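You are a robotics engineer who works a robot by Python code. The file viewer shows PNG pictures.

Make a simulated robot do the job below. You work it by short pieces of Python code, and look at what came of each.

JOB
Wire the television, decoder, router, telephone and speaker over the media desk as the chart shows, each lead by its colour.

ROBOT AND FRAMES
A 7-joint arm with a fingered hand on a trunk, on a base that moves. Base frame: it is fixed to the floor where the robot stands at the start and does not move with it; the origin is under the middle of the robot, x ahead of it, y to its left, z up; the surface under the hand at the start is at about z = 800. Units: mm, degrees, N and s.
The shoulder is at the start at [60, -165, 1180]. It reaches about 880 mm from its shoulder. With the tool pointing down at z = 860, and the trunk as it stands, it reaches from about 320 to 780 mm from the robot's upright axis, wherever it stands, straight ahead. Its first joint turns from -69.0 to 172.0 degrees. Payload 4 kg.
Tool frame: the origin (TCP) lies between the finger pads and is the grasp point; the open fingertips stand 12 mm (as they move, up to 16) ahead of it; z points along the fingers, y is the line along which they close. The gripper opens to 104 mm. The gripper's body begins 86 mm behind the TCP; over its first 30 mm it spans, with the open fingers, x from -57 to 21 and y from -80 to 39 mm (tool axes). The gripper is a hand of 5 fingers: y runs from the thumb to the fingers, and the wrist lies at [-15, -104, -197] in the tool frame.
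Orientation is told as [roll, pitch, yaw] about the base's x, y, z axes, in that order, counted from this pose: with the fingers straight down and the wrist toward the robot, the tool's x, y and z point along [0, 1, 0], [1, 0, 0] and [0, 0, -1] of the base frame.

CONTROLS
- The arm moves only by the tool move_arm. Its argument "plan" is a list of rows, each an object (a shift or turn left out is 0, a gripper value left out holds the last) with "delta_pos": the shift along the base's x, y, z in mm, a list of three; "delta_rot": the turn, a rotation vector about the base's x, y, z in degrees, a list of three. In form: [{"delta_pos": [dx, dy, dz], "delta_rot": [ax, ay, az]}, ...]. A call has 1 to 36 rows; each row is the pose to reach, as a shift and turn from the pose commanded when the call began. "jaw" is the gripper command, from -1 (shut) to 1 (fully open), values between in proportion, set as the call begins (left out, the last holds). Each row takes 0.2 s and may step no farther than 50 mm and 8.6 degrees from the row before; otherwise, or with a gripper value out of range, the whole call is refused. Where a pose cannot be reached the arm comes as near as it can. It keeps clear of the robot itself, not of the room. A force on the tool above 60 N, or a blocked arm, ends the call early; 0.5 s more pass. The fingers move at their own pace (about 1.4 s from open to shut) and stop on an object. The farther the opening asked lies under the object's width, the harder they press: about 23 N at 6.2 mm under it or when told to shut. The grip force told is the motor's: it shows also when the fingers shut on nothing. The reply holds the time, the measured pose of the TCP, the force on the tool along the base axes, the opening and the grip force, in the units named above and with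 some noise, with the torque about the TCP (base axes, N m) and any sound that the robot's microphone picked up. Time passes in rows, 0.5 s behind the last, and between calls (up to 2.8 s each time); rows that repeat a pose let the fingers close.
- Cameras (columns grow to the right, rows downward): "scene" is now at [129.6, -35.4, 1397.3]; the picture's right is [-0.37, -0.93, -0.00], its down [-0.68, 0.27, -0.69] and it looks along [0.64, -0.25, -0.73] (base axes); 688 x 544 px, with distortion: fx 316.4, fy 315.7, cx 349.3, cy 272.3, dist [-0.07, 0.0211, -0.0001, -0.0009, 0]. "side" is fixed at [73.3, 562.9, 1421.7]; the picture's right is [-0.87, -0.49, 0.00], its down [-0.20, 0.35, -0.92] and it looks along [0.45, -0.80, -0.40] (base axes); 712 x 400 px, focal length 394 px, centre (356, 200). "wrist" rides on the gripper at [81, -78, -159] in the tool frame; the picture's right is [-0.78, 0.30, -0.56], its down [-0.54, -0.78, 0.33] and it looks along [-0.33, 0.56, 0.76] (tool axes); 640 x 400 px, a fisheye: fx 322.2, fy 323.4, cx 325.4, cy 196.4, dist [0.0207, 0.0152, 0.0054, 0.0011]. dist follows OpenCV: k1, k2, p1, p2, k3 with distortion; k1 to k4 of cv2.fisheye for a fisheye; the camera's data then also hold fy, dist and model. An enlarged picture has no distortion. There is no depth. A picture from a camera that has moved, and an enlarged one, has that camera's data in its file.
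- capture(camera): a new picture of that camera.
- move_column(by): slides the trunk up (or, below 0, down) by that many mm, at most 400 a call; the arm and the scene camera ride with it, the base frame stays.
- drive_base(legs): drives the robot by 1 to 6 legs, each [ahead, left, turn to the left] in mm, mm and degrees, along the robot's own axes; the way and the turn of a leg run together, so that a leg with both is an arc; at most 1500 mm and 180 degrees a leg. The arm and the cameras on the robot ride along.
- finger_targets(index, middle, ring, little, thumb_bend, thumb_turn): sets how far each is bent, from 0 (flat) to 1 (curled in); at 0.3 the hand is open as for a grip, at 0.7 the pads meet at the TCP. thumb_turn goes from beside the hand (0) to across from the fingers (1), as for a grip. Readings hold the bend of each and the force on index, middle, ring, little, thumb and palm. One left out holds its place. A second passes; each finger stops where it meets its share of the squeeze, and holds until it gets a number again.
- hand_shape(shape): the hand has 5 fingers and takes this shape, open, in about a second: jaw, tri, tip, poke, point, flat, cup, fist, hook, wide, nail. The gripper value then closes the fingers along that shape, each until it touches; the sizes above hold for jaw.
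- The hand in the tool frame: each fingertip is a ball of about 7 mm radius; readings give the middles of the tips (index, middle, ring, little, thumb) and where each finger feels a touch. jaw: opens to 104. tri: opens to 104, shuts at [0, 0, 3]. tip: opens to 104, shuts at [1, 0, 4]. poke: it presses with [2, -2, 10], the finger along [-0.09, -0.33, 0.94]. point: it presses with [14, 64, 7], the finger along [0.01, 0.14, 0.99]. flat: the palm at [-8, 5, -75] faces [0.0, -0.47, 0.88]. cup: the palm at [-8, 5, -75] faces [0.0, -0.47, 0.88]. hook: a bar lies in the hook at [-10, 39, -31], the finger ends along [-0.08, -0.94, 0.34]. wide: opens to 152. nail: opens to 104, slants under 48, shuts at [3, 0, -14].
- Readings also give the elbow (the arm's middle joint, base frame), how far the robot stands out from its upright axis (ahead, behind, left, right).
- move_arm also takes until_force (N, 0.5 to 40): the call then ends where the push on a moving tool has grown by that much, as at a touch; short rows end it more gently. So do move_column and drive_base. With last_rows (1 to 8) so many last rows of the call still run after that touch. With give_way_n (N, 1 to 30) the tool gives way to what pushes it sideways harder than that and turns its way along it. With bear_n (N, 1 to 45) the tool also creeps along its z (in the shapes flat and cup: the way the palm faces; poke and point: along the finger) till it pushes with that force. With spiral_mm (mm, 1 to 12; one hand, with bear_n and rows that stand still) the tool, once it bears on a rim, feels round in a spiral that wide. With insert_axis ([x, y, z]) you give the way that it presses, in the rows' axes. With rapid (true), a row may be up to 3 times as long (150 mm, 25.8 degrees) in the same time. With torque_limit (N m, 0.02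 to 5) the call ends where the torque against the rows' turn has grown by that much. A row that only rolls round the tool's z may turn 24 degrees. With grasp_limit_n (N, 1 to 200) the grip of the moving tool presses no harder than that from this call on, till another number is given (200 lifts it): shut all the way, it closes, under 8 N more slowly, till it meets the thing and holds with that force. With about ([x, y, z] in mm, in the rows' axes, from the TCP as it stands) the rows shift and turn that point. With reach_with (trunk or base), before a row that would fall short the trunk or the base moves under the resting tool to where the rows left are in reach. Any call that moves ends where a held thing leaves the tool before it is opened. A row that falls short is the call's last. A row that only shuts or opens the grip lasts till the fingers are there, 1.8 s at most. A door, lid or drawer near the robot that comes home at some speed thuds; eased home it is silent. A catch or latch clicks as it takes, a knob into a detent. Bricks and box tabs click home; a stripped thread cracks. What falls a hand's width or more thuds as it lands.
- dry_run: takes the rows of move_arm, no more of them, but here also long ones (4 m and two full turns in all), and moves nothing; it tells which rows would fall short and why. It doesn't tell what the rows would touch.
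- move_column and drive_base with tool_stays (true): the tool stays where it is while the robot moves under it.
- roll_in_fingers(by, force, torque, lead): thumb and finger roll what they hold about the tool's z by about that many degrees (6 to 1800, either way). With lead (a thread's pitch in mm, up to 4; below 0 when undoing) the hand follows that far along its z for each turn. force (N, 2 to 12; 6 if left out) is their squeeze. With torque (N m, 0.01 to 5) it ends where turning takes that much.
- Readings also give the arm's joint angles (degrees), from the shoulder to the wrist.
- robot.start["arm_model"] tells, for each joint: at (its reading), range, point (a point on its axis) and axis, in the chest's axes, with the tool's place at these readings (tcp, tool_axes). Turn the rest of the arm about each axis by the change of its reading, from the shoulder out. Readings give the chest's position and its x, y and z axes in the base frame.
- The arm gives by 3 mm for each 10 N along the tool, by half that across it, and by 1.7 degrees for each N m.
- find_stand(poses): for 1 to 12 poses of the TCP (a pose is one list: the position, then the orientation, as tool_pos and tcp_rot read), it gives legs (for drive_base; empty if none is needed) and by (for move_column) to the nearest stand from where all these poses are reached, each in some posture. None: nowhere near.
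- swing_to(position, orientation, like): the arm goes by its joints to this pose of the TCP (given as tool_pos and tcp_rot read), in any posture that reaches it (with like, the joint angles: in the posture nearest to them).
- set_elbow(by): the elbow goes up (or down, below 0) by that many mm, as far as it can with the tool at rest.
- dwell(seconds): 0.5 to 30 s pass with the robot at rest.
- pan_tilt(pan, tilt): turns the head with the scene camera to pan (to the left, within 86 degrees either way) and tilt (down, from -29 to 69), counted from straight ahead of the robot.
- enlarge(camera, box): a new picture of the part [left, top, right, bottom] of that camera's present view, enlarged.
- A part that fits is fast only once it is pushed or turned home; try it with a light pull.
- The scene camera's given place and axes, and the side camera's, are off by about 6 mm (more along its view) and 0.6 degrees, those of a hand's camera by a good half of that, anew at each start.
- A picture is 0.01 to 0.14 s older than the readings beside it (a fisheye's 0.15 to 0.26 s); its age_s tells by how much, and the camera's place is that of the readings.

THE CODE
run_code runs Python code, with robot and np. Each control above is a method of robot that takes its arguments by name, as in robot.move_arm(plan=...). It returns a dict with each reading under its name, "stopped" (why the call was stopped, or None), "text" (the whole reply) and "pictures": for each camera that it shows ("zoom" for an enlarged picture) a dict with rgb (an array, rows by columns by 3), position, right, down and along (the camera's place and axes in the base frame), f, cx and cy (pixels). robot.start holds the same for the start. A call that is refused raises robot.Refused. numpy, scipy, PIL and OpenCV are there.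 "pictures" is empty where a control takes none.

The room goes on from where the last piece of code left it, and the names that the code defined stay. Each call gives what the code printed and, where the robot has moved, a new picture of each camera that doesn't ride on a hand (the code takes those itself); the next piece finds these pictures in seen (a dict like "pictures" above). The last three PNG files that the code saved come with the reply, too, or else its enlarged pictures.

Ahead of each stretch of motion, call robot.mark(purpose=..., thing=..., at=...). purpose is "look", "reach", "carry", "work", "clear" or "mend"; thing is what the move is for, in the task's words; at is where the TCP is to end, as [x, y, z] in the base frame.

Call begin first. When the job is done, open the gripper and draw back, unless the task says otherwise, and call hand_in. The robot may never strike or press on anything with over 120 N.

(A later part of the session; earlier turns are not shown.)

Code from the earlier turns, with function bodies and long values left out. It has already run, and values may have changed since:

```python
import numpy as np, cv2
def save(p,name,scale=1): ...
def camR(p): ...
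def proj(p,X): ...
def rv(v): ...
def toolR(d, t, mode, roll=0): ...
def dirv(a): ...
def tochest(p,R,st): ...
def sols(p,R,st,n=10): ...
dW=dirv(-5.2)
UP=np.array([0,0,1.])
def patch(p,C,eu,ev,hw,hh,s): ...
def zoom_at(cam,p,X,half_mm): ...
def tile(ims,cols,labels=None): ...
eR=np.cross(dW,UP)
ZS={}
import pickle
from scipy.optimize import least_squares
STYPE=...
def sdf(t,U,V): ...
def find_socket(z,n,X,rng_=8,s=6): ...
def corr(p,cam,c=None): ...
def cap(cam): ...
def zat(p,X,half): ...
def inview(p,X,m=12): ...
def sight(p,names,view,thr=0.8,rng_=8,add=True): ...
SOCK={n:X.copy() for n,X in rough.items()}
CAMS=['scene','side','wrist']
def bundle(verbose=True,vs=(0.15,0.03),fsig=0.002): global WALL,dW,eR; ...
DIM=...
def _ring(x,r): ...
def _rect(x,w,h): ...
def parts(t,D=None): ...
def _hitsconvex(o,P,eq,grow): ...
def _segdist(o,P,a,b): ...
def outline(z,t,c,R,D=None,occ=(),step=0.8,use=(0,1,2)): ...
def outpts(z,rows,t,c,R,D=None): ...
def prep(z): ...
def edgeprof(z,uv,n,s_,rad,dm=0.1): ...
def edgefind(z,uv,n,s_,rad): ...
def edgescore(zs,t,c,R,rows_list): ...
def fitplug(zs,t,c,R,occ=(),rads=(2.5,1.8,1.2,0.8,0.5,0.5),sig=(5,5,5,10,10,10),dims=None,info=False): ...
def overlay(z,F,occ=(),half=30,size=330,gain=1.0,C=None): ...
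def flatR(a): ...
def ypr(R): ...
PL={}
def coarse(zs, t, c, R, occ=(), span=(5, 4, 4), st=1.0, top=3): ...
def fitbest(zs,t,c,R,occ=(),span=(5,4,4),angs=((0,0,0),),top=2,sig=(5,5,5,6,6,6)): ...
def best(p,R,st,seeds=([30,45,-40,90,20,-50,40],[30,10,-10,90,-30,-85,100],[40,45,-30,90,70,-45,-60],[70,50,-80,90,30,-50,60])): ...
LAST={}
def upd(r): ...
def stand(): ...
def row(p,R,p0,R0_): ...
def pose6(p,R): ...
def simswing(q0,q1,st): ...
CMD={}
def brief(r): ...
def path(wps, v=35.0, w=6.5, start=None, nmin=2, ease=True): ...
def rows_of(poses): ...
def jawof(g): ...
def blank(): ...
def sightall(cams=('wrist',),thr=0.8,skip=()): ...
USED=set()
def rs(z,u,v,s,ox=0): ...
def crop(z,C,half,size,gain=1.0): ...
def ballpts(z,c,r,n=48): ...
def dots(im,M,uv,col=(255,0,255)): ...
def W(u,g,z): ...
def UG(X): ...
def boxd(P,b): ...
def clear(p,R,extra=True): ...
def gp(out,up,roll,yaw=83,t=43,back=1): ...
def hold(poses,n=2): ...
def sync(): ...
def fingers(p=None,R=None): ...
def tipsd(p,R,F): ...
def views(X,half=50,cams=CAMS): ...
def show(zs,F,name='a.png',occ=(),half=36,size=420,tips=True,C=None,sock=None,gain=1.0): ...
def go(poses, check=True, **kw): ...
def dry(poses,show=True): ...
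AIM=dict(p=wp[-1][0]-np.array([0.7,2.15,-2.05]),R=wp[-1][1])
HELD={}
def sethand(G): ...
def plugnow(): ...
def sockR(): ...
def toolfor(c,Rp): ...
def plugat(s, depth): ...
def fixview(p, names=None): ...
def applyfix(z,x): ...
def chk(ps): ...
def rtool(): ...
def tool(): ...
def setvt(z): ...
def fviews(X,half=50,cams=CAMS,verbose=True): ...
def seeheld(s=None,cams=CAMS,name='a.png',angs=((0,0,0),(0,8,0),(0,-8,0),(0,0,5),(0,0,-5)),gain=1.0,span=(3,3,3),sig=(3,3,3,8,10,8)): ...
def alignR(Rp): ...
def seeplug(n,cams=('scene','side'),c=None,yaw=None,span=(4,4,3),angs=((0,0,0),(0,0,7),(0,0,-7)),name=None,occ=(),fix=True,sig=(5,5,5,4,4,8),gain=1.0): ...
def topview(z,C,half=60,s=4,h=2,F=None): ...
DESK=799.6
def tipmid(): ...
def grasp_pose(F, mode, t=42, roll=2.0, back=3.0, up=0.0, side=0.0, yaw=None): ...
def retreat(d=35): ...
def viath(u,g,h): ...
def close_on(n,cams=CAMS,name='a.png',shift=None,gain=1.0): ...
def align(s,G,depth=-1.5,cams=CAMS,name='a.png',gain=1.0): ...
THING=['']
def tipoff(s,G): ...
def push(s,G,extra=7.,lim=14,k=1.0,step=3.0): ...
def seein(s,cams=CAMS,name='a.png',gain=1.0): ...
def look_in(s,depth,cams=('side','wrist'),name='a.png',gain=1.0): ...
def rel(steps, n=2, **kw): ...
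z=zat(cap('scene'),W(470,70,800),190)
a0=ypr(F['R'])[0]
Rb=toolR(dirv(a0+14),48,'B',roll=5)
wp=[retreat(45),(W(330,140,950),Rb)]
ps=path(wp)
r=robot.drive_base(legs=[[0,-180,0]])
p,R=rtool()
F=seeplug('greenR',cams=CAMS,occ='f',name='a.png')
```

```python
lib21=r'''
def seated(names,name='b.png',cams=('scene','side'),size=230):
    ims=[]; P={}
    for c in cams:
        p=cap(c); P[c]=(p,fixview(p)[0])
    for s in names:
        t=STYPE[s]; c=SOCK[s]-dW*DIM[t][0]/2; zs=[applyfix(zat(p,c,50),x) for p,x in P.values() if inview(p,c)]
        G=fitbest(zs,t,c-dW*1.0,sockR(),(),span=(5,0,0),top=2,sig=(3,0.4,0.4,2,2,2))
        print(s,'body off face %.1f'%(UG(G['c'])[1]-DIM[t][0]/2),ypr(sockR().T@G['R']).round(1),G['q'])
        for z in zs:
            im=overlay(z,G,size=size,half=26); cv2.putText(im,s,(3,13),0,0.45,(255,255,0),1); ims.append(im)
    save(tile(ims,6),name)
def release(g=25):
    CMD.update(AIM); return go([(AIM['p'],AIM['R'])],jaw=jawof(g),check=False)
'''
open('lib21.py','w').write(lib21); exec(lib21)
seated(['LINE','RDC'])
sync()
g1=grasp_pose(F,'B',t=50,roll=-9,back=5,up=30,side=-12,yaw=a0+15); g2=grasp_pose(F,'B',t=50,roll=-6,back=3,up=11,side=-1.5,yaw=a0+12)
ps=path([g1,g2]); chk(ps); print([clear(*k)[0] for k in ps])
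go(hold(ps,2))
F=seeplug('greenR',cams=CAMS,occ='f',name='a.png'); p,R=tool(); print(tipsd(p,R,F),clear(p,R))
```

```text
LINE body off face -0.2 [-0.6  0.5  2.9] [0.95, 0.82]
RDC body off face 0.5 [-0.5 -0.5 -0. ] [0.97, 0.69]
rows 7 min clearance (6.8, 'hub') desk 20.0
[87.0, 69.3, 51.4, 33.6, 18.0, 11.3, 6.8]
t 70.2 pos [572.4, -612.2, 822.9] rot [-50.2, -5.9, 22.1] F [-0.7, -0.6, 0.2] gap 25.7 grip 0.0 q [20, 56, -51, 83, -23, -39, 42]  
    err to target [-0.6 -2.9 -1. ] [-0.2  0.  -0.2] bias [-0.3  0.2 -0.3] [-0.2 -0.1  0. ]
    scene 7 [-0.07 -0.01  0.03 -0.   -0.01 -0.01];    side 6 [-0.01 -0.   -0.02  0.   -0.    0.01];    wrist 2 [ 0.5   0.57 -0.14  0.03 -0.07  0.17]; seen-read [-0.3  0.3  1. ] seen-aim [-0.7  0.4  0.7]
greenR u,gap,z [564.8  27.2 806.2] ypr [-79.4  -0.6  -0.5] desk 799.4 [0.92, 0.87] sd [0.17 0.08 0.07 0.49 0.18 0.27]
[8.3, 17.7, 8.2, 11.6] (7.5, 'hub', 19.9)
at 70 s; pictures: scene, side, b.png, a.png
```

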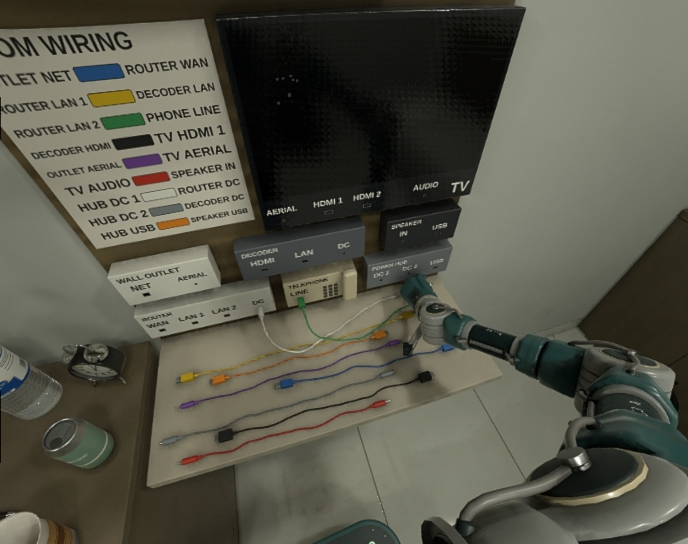

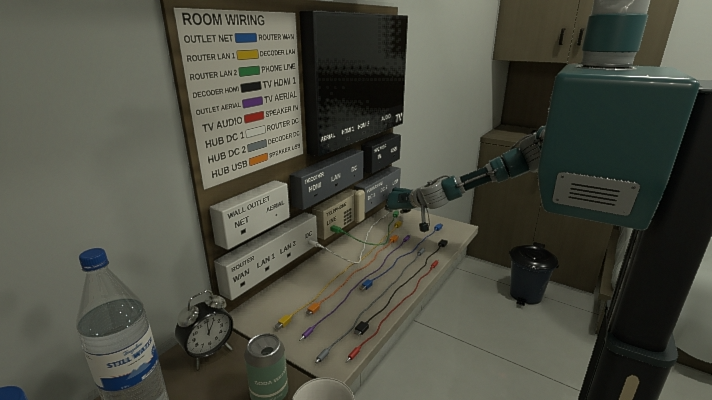

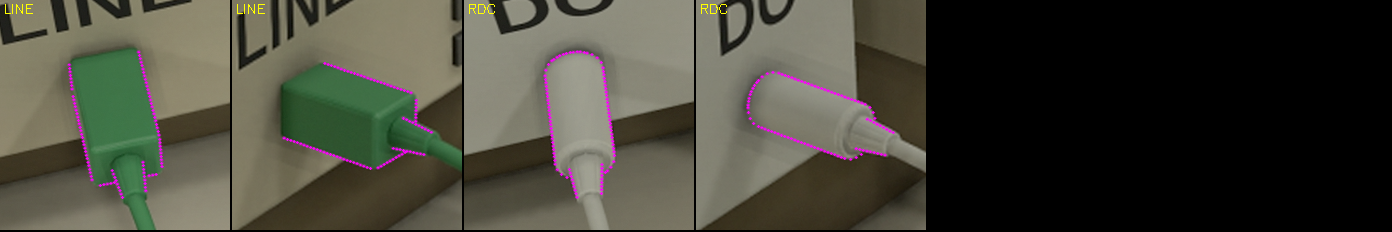

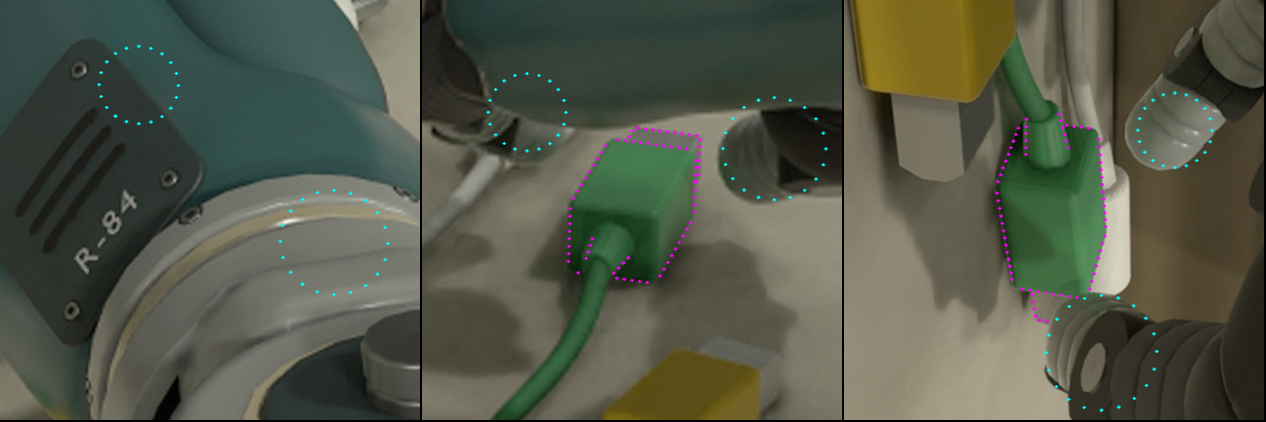

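```python
sync(); g3=grasp_pose(F,'B',t=50,roll=-1.0,back=3.5,up=0.0,side=-2,yaw=a0+11); print(clear(*g3),tipsd(*g3,F))
go(hold(path([g3],v=4,w=2),1),until_force=4); print(LAST['finger forces'],LAST.get('touch'))
robot.mark(purpose='carry',thing='green lead, right plug',at=(SOCK['LAN2']-17*dW).round().tolist())
G=close_on('greenR',cams=('side','wrist'))
```

```text
(7.7, 'hub', 9.1) [4.9, 3.1, 5.8, 0.8]
t 71.6 pos [573.6, -611.4, 811.6] rot [-49.9, -0.9, 21.4] F [-0.5, -0.1, 1.3] gap 25.7 grip 0.0 q [24, 54, -56, 81, -16, -41, 35]  
    err to target [ 0.7 -2.1  0.5] [0.1 0.1 0.1] bias [ 0.1 -1.7  1.1] [ 0.1 -0.   0.1]
[0.0, 0.1, 0.1, 0.0, 0.6, 0.0] [None, None, None, None, [3.3, -23.8, 11.9]]
t 73.3 pos [573.4, -611.8, 811.9] rot [-49.9, -0.9, 21.4] F [-0.9, -0.2, 1.5] gap 11.9 grip 9.6 q [24, 54, -56, 81, -16, -41, 35]  
    err to target [-0.1 -2.1  1.4] [ 0.1 -0.   0.1] bias [-0.1 -2.1  1.4] [ 0.1 -0.   0.1]
[10.0, 0.0, 0.1, 0.1, 9.0, 0.0] [ 0.9 10.2  3.3] [  0.1 -15.5   2.8]
    side 7 [-0.01  0.   -0.02  0.   -0.    0.01];    wrist 1 [ 0.61 -1.19 -0.93  0.03  0.02 -0.01]; seen-read [ 1.5  2.3 -0.7] seen-aim [1.4 0.3 0.7]
held [563.4  29.4 807.2] [-72.4  -1.   -1.9] [0.6, 0.97] pinch in plug frame [-0.7  0.4  1.6] skew 3.9
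at 73 s; pictures: scene, side, a.png
```

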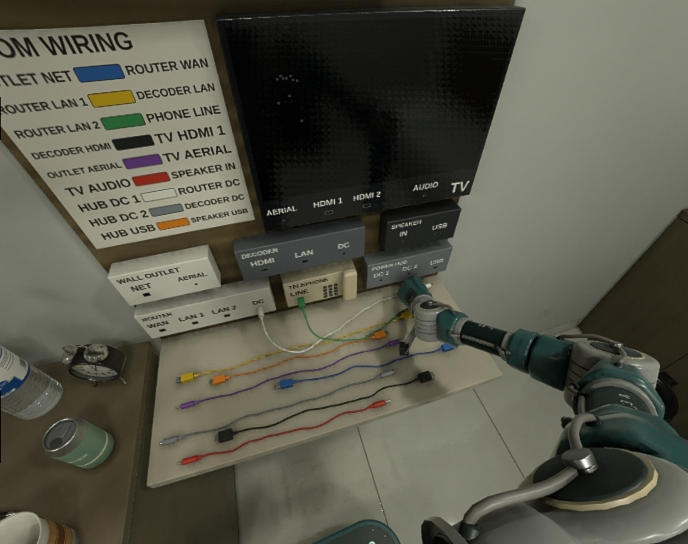

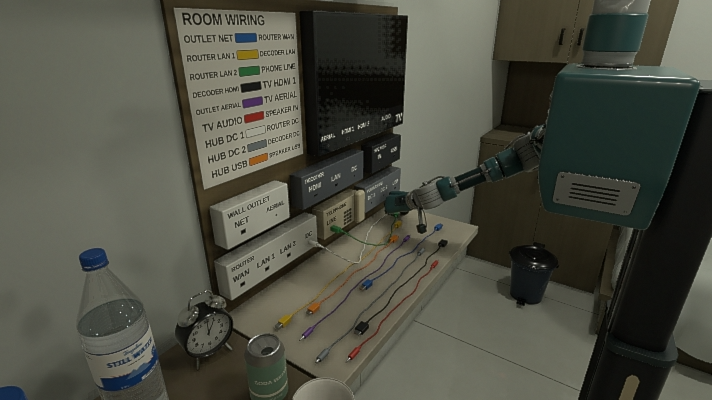

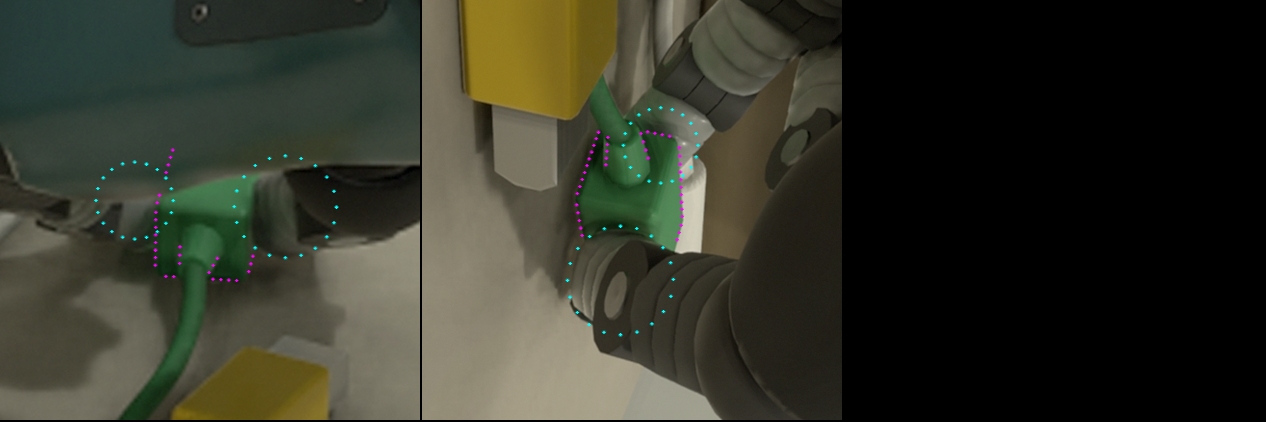

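```python
THING[0]='green lead, plug'
c,Rp=plugnow(); CMD.update(AIM); a=ypr(Rp)[0]
wp=[toolfor(c-dW*14+UP*14,Rp),toolfor(W(530,85,865),flatR(-55)),toolfor(W(400,115,925),flatR(-25)),toolfor(W(200,115,935),flatR(-8)),toolfor(W(66,72,898),sockR()),toolfor(plugat('LAN2',-9),sockR())]
ps=path(wp); chk(ps); go(hold(ps,2)); print(LAST['finger forces'],LAST['fingertips'][0],LAST['fingertips'][4])
G=seeheld('LAN2')
save(zat(cap('side'),W(180,80,850),220),'b.png',1.3)
```

```text
rows 21 min clearance (13.8, 'hub') desk 21.7
t 78.1 pos [607.9, -95.2, 893.4] rot [-50.9, -2.9, 89.4] F [-0.1, 0.7, 0.0] gap 13.2 grip 10.2 q [55, 26, -88, 88, 8, -24, -4]  
    err to target [ 1.  -0.3  0.1] [0.  0.3 0.2] bias [ 1.  -0.3  0.1] [0.  0.3 0.2]
[9.3, 0.0, 0.1, 0.0, 9.3, 0.0] [0.9, 10.2, 3.3] [0.8, -14.2, 1.8]
    scene 6 [-0.12  0.03  0.07  0.   -0.   -0.  ];    side 7 [ 0.03 -0.01  0.04 -0.   -0.    0.  ];    wrist 1 [-0.54 -0.6  -0.04  0.02 -0.02 -0.01]; seen-read [ 0.5  1.2 -0.7] seen-aim [ 1.6  1.  -0.6]
plug [ 44.2  32.6 888.1] moved in hand [ 1.9  1.5 -0.6] [-0.5 -0.5 -0. ] q [0.65, 0.93] sd [0.14 0.11 0.08 0.91 0.27 0.65]
tip to socket (right, gap, up) [-2.78  5.61 -1.08] yaw,pitch,roll [ 0.3  0.4 -0.4]
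at 78 s; pictures: scene, side, a.png, b.png
```

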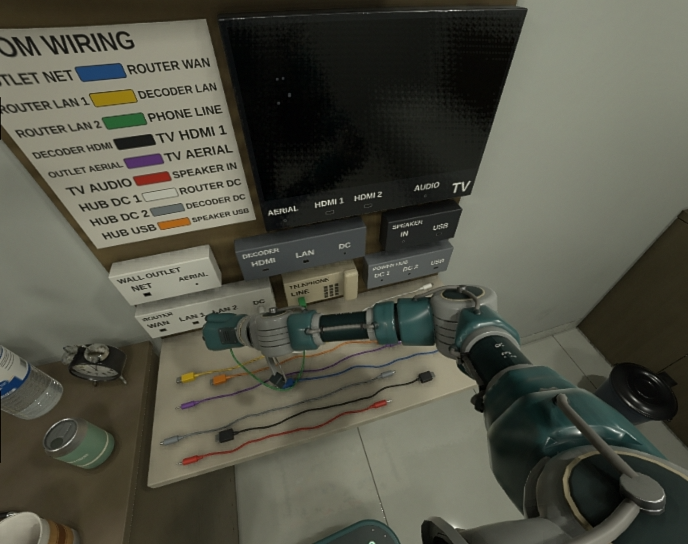

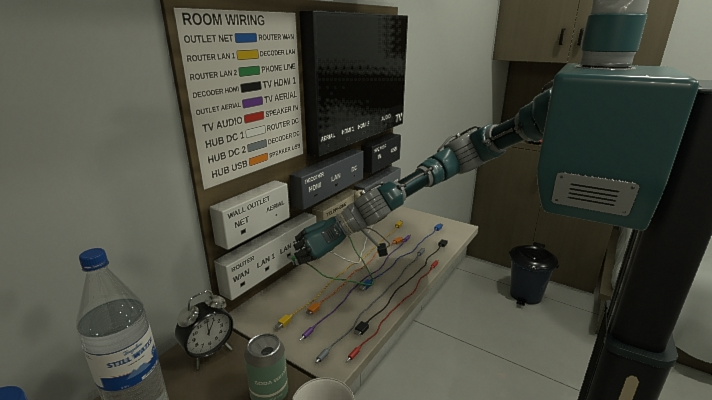

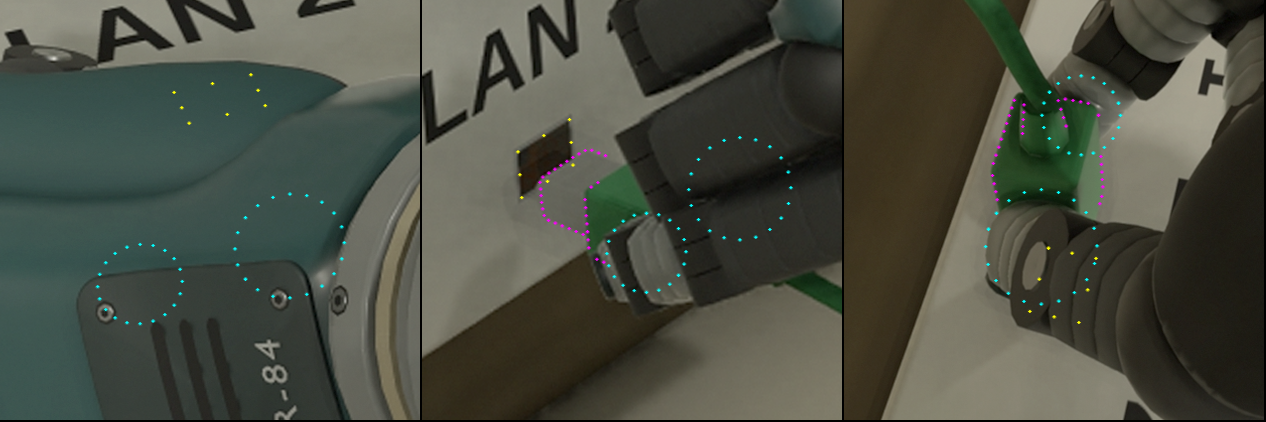

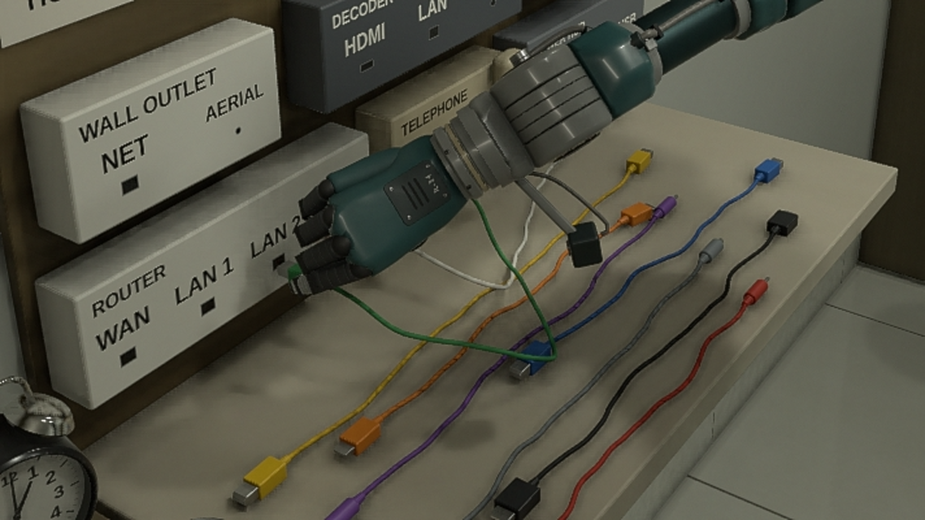

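```python
lib22=r'''
def tex_obs(p,X,half=85,rng_=5,s=4):
    z=zat(p,X,half); H,W_=z['rgb'].shape[:2]; ob=[]; hw=7
    for Y,T in TEX:
        if np.linalg.norm(Y-X)>half*1.6: continue
        if (Y-z['position'])@z['along']<30: continue
        q=proj(z,[Y+a*eR+b*UP for a in(-12,12) for b in(-12,12)])
        if q.min()<0 or q[:,0].max()>=W_ or q[:,1].max()>=H: continue
        d=Y-z['position']
        if abs(d@dW)/np.linalg.norm(d)<0.25: continue
        g=patch(z,Y,eR,-UP,hw+rng_,hw+rng_,s).astype(np.float32).mean(2); g=cv2.GaussianBlur(g,(0,0),1.0)
        m=cv2.matchTemplate(g,T,cv2.TM_CCOEFF_NORMED); j,i=np.unravel_index(m.argmax(),m.shape)
        if m[j,i]<0.93 or not(0<i<m.shape[1]-1 and 0<j<m.shape[0]-1): continue
        pk=lambda a,b,c:0.5*(a-c)/(a-2*b+c)
        du=(i+pk(*m[j,i-1:i+2]))/s-rng_; dv=(j+pk(*m[j-1:j+2,i]))/s-rng_
        l=(Y+du*eR-dv*UP-p['position'])@camR(p); ob.append((Y,l[:2]/l[2],l[2],0.2))
    return ob
def fixview(p,names=None):
    t0=tool()[0]; names=[n for n in (names or SOCK) if n not in USED and inview(p,SOCK[n])]
    names=sorted(names,key=lambda n:np.linalg.norm(SOCK[n]-t0))[:6]; ob=[]
    for n in names:
        z=zat(p,SOCK[n],40); Y,s_,im=find_socket(z,n,SOCK[n],5)
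        if Y is not None and s_>0.8: l=(Y-p['position'])@camR(p); ob.append((SOCK[n],l[:2]/l[2],l[2],0.1))
    if p['cam']=='wrist' or len(ob)<3:
        cand=sorted([Y for Y,T in TEX if inview(p,Y,25)],key=lambda Y:np.linalg.norm(Y-t0)); done=[]
        for Y in cand:
            if all(np.linalg.norm(Y-k)>80 for k in done) and len(done)<3: done.append(Y); ob+=[o for o in tex_obs(p,Y,60) if not any(o[0] is k[0] for k in ob)]
    sg=np.array([1.5]*3+[.12]*3) if p['cam']=='wrist' else np.array([.2]*3+[.03]*3)
    if not ob: return np.zeros(6),[]
    Ys=np.array([o[0] for o in ob]); xy=np.array([o[1] for o in ob]); d=np.array([o[2] for o in ob]); s_=np.array([o[3] for o in ob])
    def res(x):
        l=((Ys-p['position'])@camR(p)-x[:3])@rv(x[3:]); e=(l[:,:2]/l[:,2:]-xy)*(d/s_)[:,None]
        return np.r_[(e/(1+(e/2.5)**2)**0.25).ravel(),x/sg]
    s=least_squares(res,np.zeros(6)); FIXQ[p['cam']]=round(float(np.median(np.abs(s.fun[:-6]))),2)
    return s.x,list(range(len(ob)))
FIXQ={}
'''
open('lib22.py','w').write(lib22); exec(lib22)
TEX=[]; ims=[]
for n in SOCK:
    z=corr(ZS[n],'scene'); C=SOCK[n]+UP*24; s=4
    g=cv2.GaussianBlur(patch(z,C,eR,-UP,45,30,s).astype(np.float32).mean(2),(0,0),1.0)
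    ev=cv2.cornerMinEigenVal(g,41,3); H,W_=z['rgb'].shape[:2]; vis=np.ascontiguousarray(patch(z,C,eR,-UP,45,30,s)); k=0
    for i in np.argsort(-ev.ravel()):
        j,i=np.unravel_index(i,ev.shape)
        if ev[j,i]<ev.max()*0.3: break
        if not(28<=i<ev.shape[1]-29 and 28<=j<ev.shape[0]-29): continue
        Y=C+(i/s-45)*eR-(j/s-30)*UP; dz=Y[2]-SOCK[n][2]
        if not(15<dz<55) or any(np.linalg.norm(Y-Y2)<11 for Y2,_ in TEX): continue
        if n=='LINE' and (Y-SOCK[n])@eR>32: continue
        if SOCK[n][2]>1100 and dz>30: continue
        q=proj(z,[Y+a*eR+b*UP for a in(-8,8) for b in(-8,8)])
        if q.min()<0 or q[:,0].max()>=W_ or q[:,1].max()>=H: continue
        TEX.append((Y,g[j-28:j+29,i-28:i+29].copy())); cv2.rectangle(vis,(int(i-28),int(j-28)),(int(i+28),int(j+28)),(255,0,0),1)
    ims.append(cv2.resize(vis,None,fx=0.5,fy=0.5,interpolation=cv2.INTER_AREA))
print(len(TEX)); save(tile(ims,5),'b.png'); pickle.dump(TEX,open('tex.pkl','wb'))
G=seeheld('LAN2',cams=('side','wrist')); print(FIXQ)
```

```text
98
    side 6 [ 0.04 -0.02  0.06 -0.   -0.    0.  ];    wrist 3 [-0.63 -0.36 -1.51  0.02 -0.01 -0.01]; seen-read [-0.6  0.2 -0.4] seen-aim [ 0.5 -0.  -0.4]
plug [ 44.4  32.4 888. ] moved in hand [ 3.1  2.4 -0.9] [ 0.3 -0.3  0.5] q [0.71, 0.96] sd [0.13 0.1  0.08 0.95 0.3  0.64]
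tip to socket (right, gap, up) [-2.79  5.46 -1.22] yaw,pitch,roll [0.8 0.2 0.4]
{'side': 0.32, 'wrist': 0.64}
at 78 s; pictures: b.png, a.png
```

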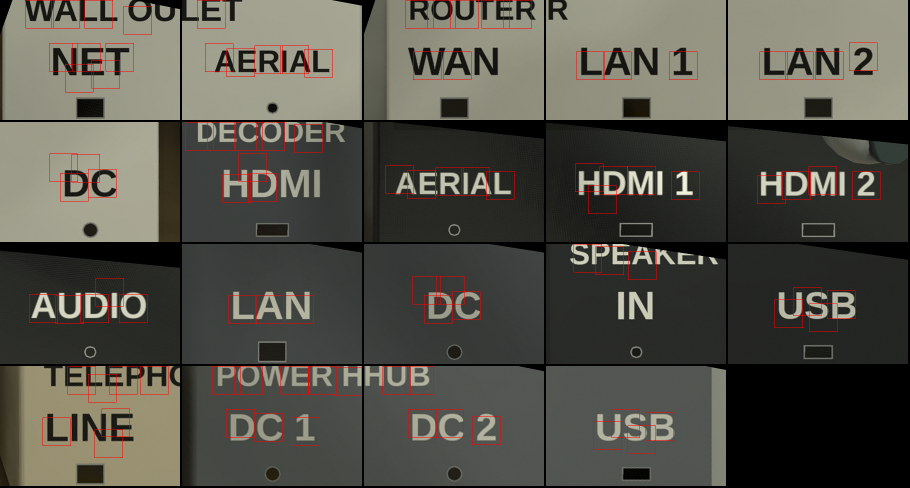

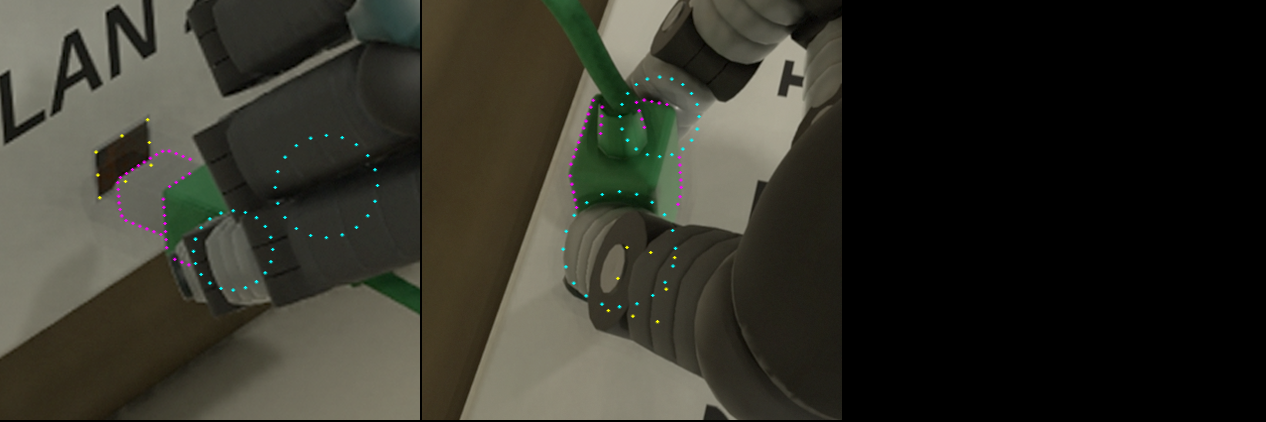

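```python
G=align('LAN2',G,cams=('side','wrist')); sethand(G); print(HELD['c'],FIXQ); show(G['zs'],G,'a.png',fingers(),half=24,size=560,C=G['c']+dW*10,sock='LAN2')
```

```text
t 78.8 pos [611.1, -97.9, 894.8] rot [-50.8, -2.6, 88.6] F [-0.1, -1.0, -0.5] gap 13.6 grip 10.5 q [55, 26, -88, 88, 9, -24, -4]  
    err to target [-0.  -0.3  0.5] [-0.   0.1 -0.2] bias [ 0.5 -0.3  0.1] [0.1 0.1 0.2]
    side 5 [ 0.03 -0.01  0.07 -0.   -0.   -0.  ];    wrist 3 [ 1.13 -0.3  -1.94  0.02  0.06 -0.01]; seen-read [-0.5  1.9  0.3] seen-aim [-0.   1.6  0.5]
plug [ 45.5  30.3 890.2] moved in hand [-1.1 -0.2  0.1] [ 0.8 -0.  -0.5] q [0.67, 0.82] sd [0.14 0.11 0.08 0.8  0.28 0.64]
tip to socket (right, gap, up) [-1.1   3.32  0.87] yaw,pitch,roll [-0.5 -0.1  0.8]
[ 0.72352221 -0.87981928  6.77522218] {'side': 0.19, 'wrist': 0.78}
at 79 s; pictures: scene, side, a.png
```

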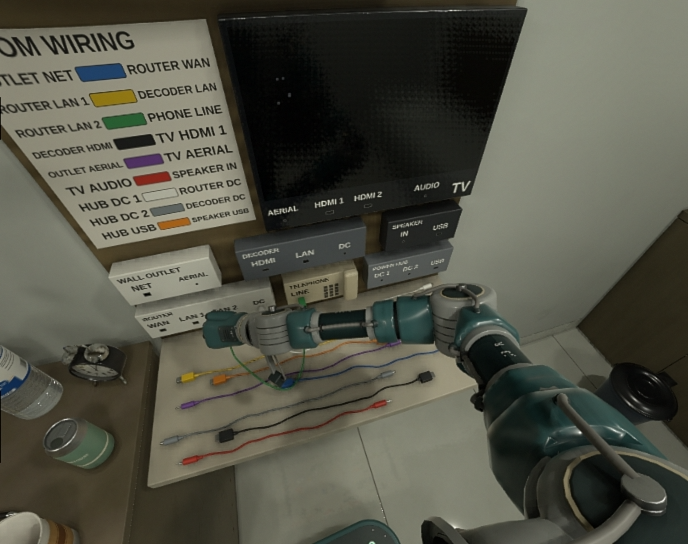

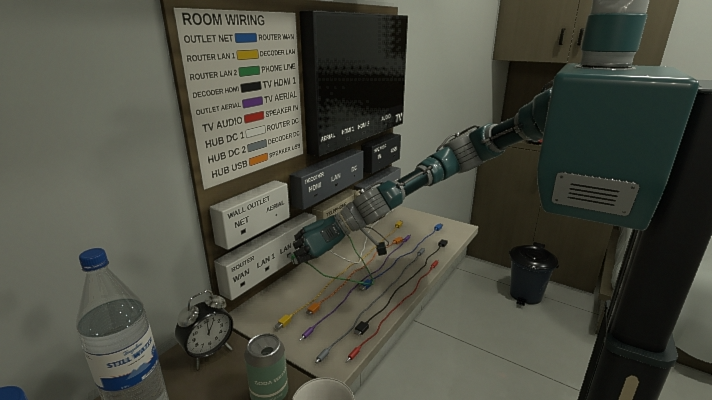

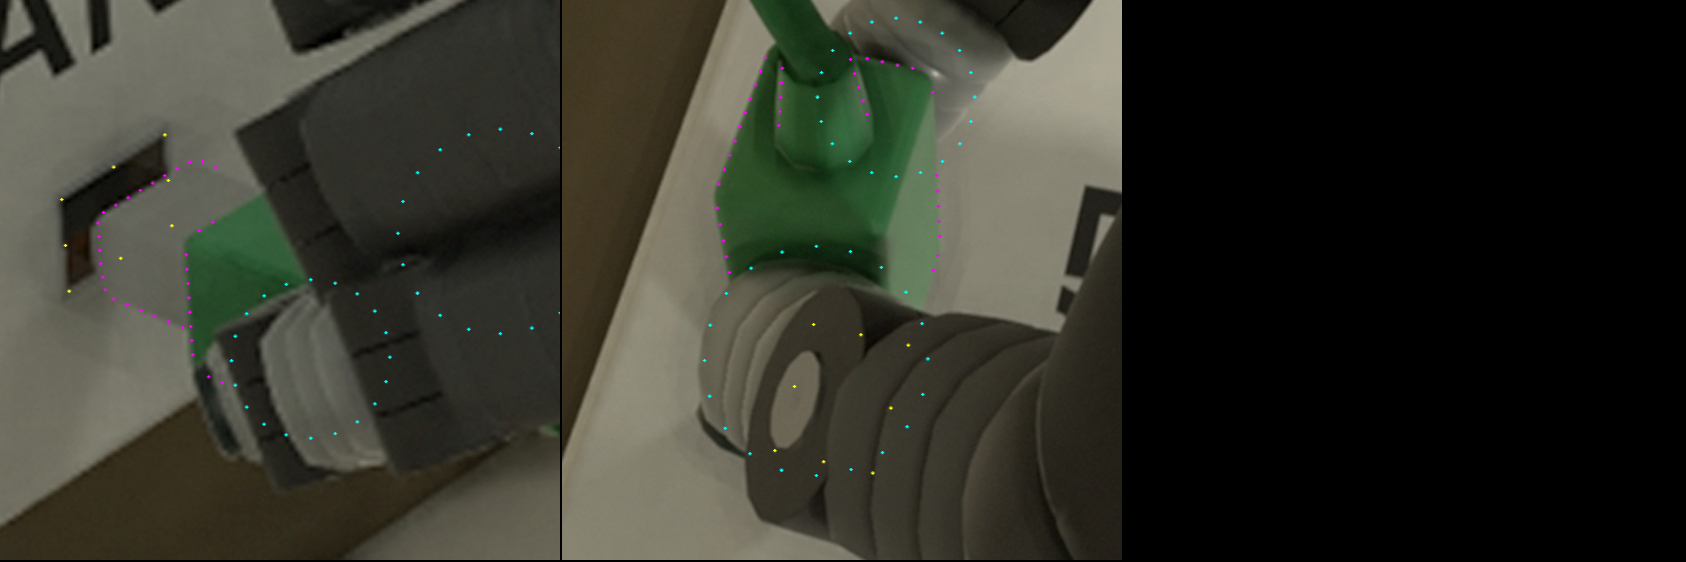

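```python
w=cap('wrist'); im=cv2.resize(np.ascontiguousarray(w['rgb']),None,fx=1.6,fy=1.6,interpolation=cv2.INTER_CUBIC)
for Y,T in TEX:
    if inview(w,Y): u=proj(w,Y)[0]*1.6; cv2.circle(im,(int(u[0]),int(u[1])),2,(255,0,0),-1)
for n in SOCK:
    if inview(w,SOCK[n]) and n not in USED:
        z=zat(w,SOCK[n],40); Y,s_,_=find_socket(z,n,SOCK[n],5); print(n,round(s_,2),None if Y is None else UG(Y)-UG(SOCK[n]))
save(im,'a.png')
```

```text
NET 0.28 [ 0.60603683  0.         -1.69538277]
OAER 0.03 [-2.85375267  0.          1.02797164]
WAN 0.99 [ 1.46126233  0.         -1.26371171]
LAN1 0.23 [ 0.48692736  0.         -1.26163145]
LAN2 0.19 [-2.73369412e+00  1.13686838e-13  1.68690445e+00]
at 79 s; pictures: a.png
```

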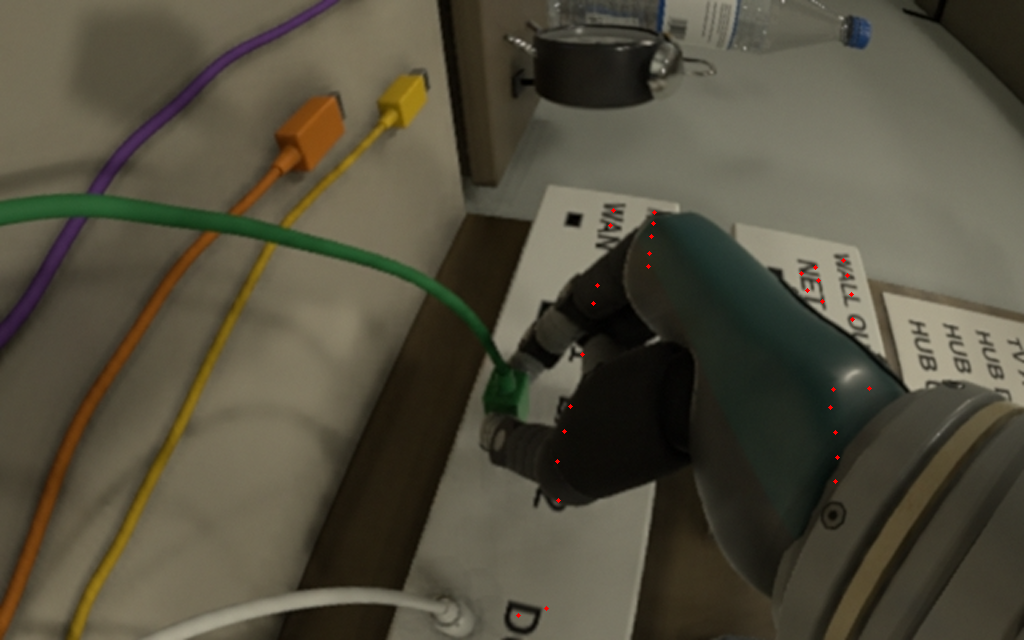

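```python
src=open('lib22.py').read()
src=src.replace("cand=sorted([Y for Y,T in TEX if inview(p,Y,25)],key=lambda Y:np.linalg.norm(Y-t0)); done=[]",
"""cand=np.array([Y for Y,T in TEX if inview(p,Y,8)]).reshape(-1,3); done=[]
        if len(cand):
            ok=np.ones(len(cand),bool)
            for a,b,r in fingers(): ok&=_segdist(p['position'],cand,a,b)>r
            cand=sorted(cand[ok],key=lambda Y:np.linalg.norm(Y-t0))""").replace("np.linalg.norm(Y-k)>80 for k in done) and len(done)<3","np.linalg.norm(Y-k)>55 for k in done) and len(done)<9").replace("m[j,i]<0.93","m[j,i]<0.9").replace("for a in(-12,12) for b in(-12,12)","for a in(-9,9) for b in(-9,9)")
src=src.replace("    return s.x,list(","    J=s.jac; C=np.linalg.inv(J.T@J); l=(t0-p['position'])@camR(p); A=np.c_[-np.eye(3),np.radians(np.array([[0,-l[2],l[1]],[l[2],0,-l[0]],[-l[1],l[0],0]]))]; FIXQ[p['cam']+'sd']=np.sqrt(np.diag(A@C@A.T)).round(2).tolist()\n    return s.x,list(")
open('lib22.py','w').write(src); exec(src)
G=seeheld('LAN2',cams=('side','wrist')); print(FIXQ); sethand(G); print(HELD['c'])
```

```text
side 5 [ 0.03 -0.01  0.07 -0.   -0.   -0.  ];    wrist 14 [-0.45 -0.81 -1.48 -0.03  0.36  0.16]; seen-read [-0.4  2.2 -0.4] seen-aim [ 0.1  1.9 -0.3]
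plug [ 45.5  30.1 889.6] moved in hand [ 0.1 -0.4  0.1] [-0.6 -0.9 -1.5] q [0.65, 0.83] sd [0.16 0.12 0.08 0.92 0.3  0.77]
tip to socket (right, gap, up) [-0.37  3.13  0.68] yaw,pitch,roll [-2.   0.9  0.5]
{'side': 0.19, 'sidesd': [0.06, 0.05, 0.18], 'wrist': 0.31, 'wristsd': [0.09, 0.21, 0.25]}
[ 0.56154379 -1.25836553  6.76863651]
at 79 s; pictures: a.png
```

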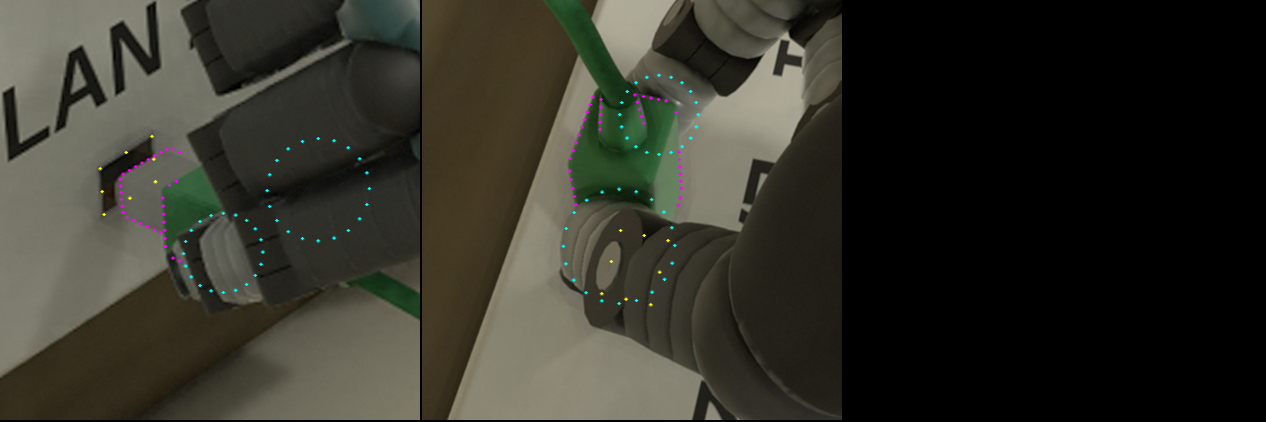

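```python
rel([(1,0.9,-0.55),(3.5,0.9,-0.55),(6,0.9,-0.55),(8.5,0.9,-0.55)],n=1,until_force=4); G=look_in('LAN2',5)
```

```text
t 80.4 pos [620.3, -100.5, 894.2] rot [-50.8, -2.7, 88.5] F [-1.9, 1.5, 0.6] gap 12.0 grip 18.0 q [56, 26, -88, 86, 10, -23, -4]  
    err to target [ 1.3 -1.3  0.1] [0.2 0.1 0.1] bias [ 1.3 -1.3  0.1] [0.2 0.1 0.1]
F(in,right,up) [0.4 0.  0.1] [15.9, 0.0, 0.0, 0.0, 15.8, 0.0] [7.5, 10.0, 4.2] [2.3, -13.8, 1.8]
    side 5 [ 0.03 -0.01  0.07 -0.   -0.   -0.  ];    wrist 18 [-0.03 -1.81 -1.35  0.11 -0.06 -0.03]; seen-read [-2.2  2.9  0.7] seen-aim [-0.9  1.6  0.7]
tip [-0.8 -2.9  0.2] ypr [ 1.4 -1.3  0.7] [0.64, 0.87] pinch [-4.  -1.  -1.1]
at 80 s; pictures: scene, side, a.png
```

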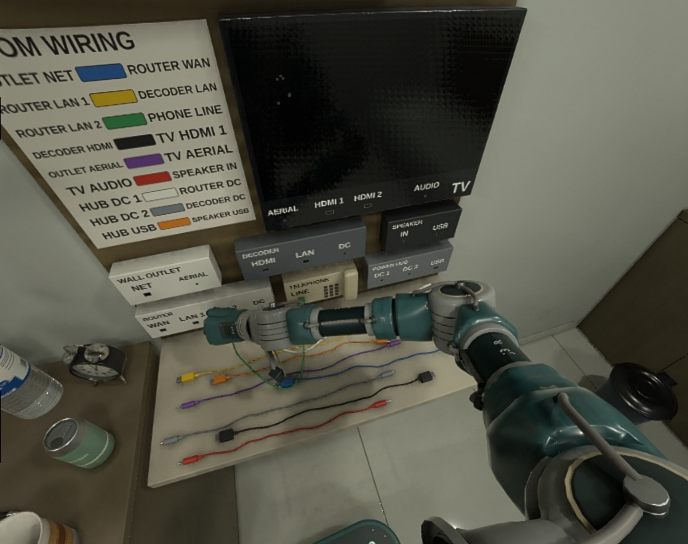

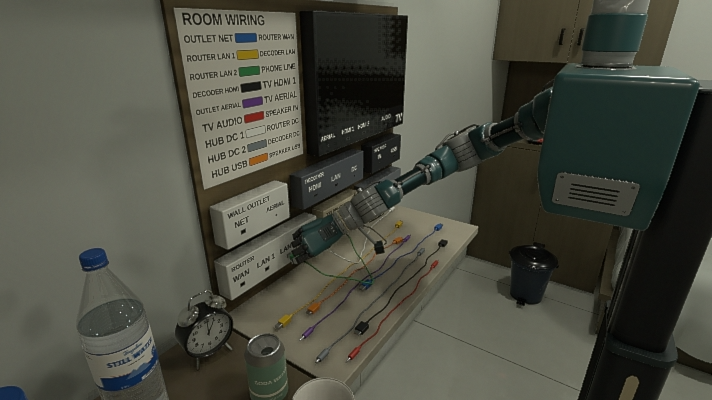

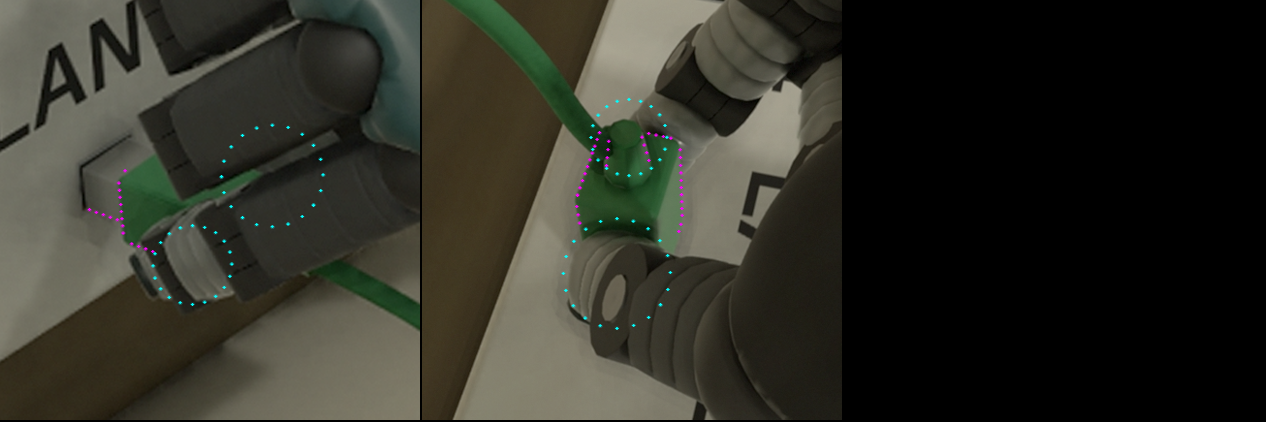

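```python
r=robot.dwell(seconds=0.5); brief(r); print(LAST['mean force'],LAST['finger forces'],LAST['fingertips'])
G=look_in('LAN2',4)
save(cap('wrist'),'b.png',1.5); save(zat(cap('side'),W(180,80,850),220),'c.png',1.3)
```

```text
t 80.9 pos [618.2, -99.9, 892.9] rot [-50.7, -2.5, 88.7] F [-2.1, 1.6, -0.5] gap 11.4 grip 22.8 q [56, 26, -88, 86, 10, -23, -4]  
[-2.14, 0.7, -0.2] [21.5, 0.0, 0.1, 0.1, 20.6, 0.0] [[1.0, 10.9, 3.3], [-8.2, -2.6, -58.7], [-24.8, -4.3, -66.4], [-36.8, -4.9, -71.1], [0.3, -13.5, 2.5]]
    side 5 [ 0.03 -0.01  0.08 -0.   -0.   -0.  ];    wrist 18 [ 0.06  0.02 -0.16 -0.04  0.09 -0.03]; seen-read [0.4 1.9 1.6] seen-aim [-0.4  1.2  0.4]
tip [-0.2 -3.8  0.2] ypr [ 1.2 -1.2 -0.3] [0.86, 0.92] pinch [-1.9 -0.3  2. ]
at 81 s; pictures: scene, side, a.png, b.png, c.png
```

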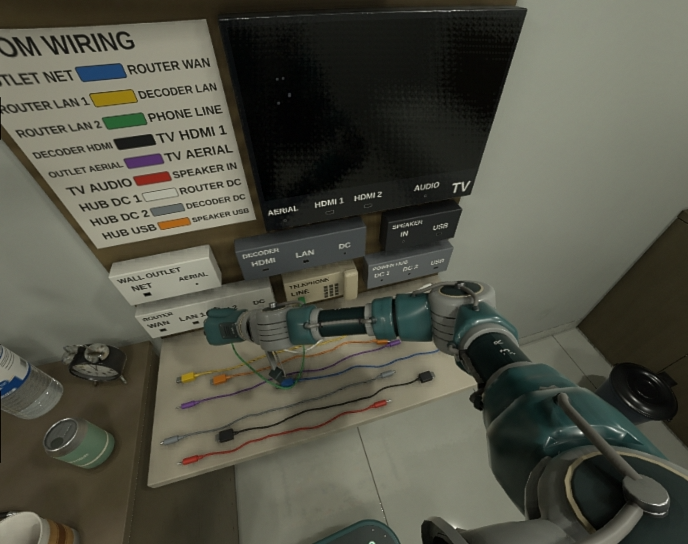

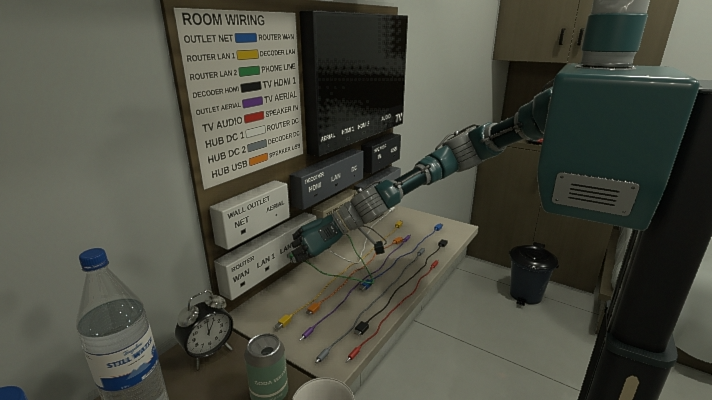

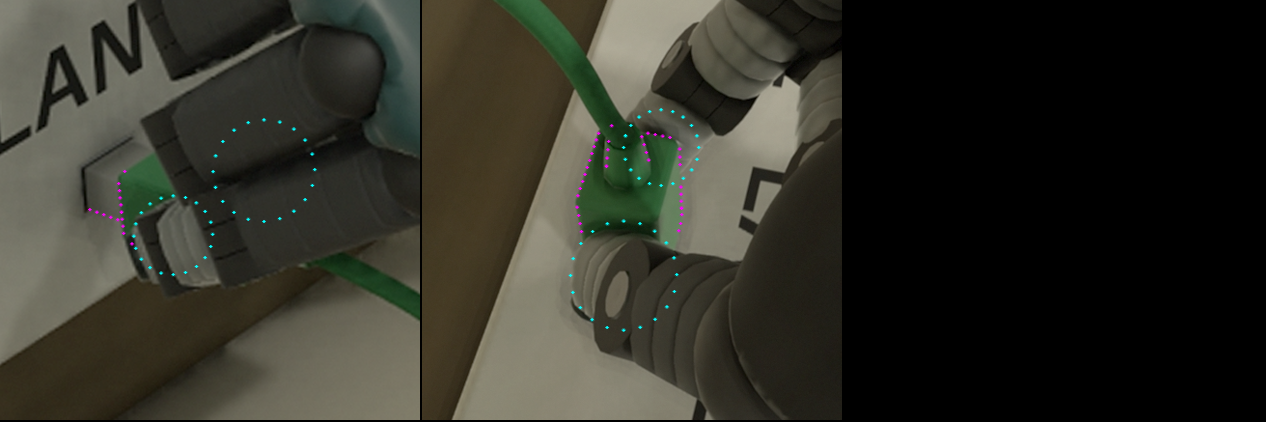

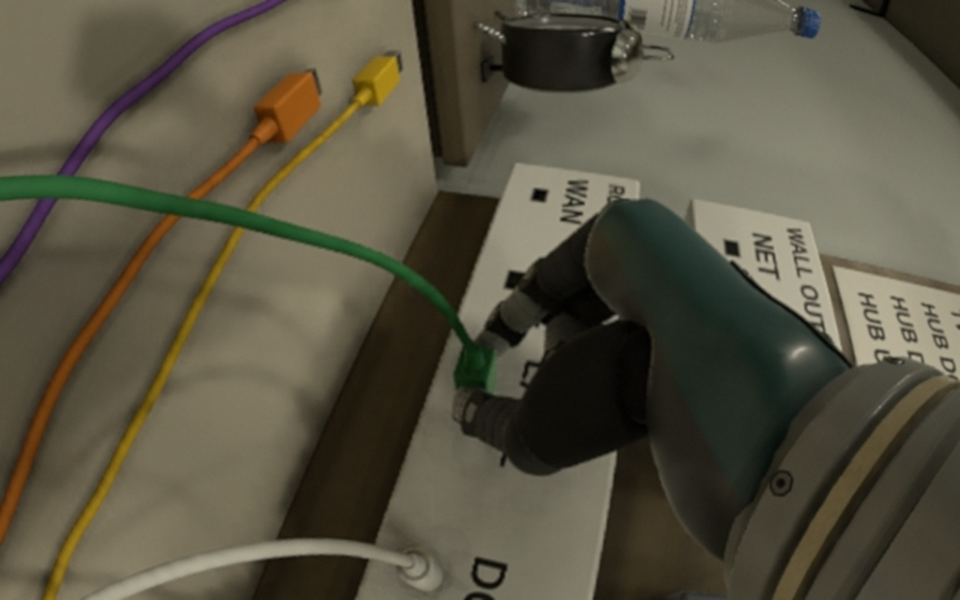

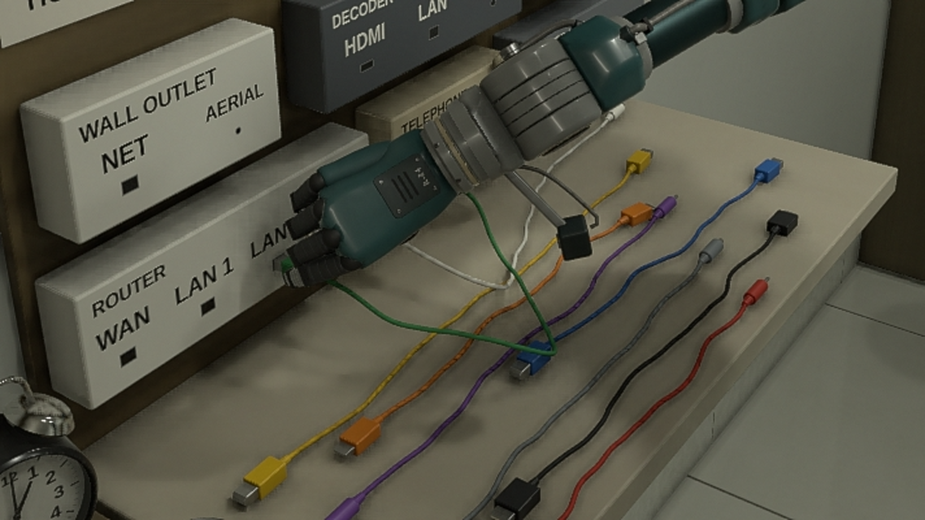

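```python
rel([(2.5,0,0),(5,0,0),(7.5,0,0),(10,0,0)],n=2,until_force=11); G=look_in('LAN2',11)
```

```text
t 82.3 pos [624.0, -98.5, 894.5] rot [-50.5, -2.6, 88.7] F [-10.0, 0.7, 0.4] gap 11.4 grip 23.2 q [57, 25, -89, 85, 11, -22, -5]  
    err to target [-5.   1.5  0.4] [0.1 0.4 0.3] bias [-5.   1.5  0.4] [0.1 0.4 0.3]
F(in,right,up) [-9.7  0.8  0. ] [21.5, 0.0, 0.0, 0.0, 21.8, 0.0] [1.0, 10.9, 3.3] [0.7, -14.1, 2.0]
    side 5 [ 0.03 -0.01  0.07 -0.   -0.   -0.  ];    wrist 18 [ 1.37 -0.71  0.08 -0.01  0.11 -0.04]; seen-read [ 0.   1.1 -0. ] seen-aim [-5.   2.6  0.4]
tip [-0.3 -8.4  0.3] ypr [-0.5 -0.3  1.9] [0.93, 0.92] pinch [-1.4 -0.4  2.3]
at 82 s; pictures: scene, side, a.png
```

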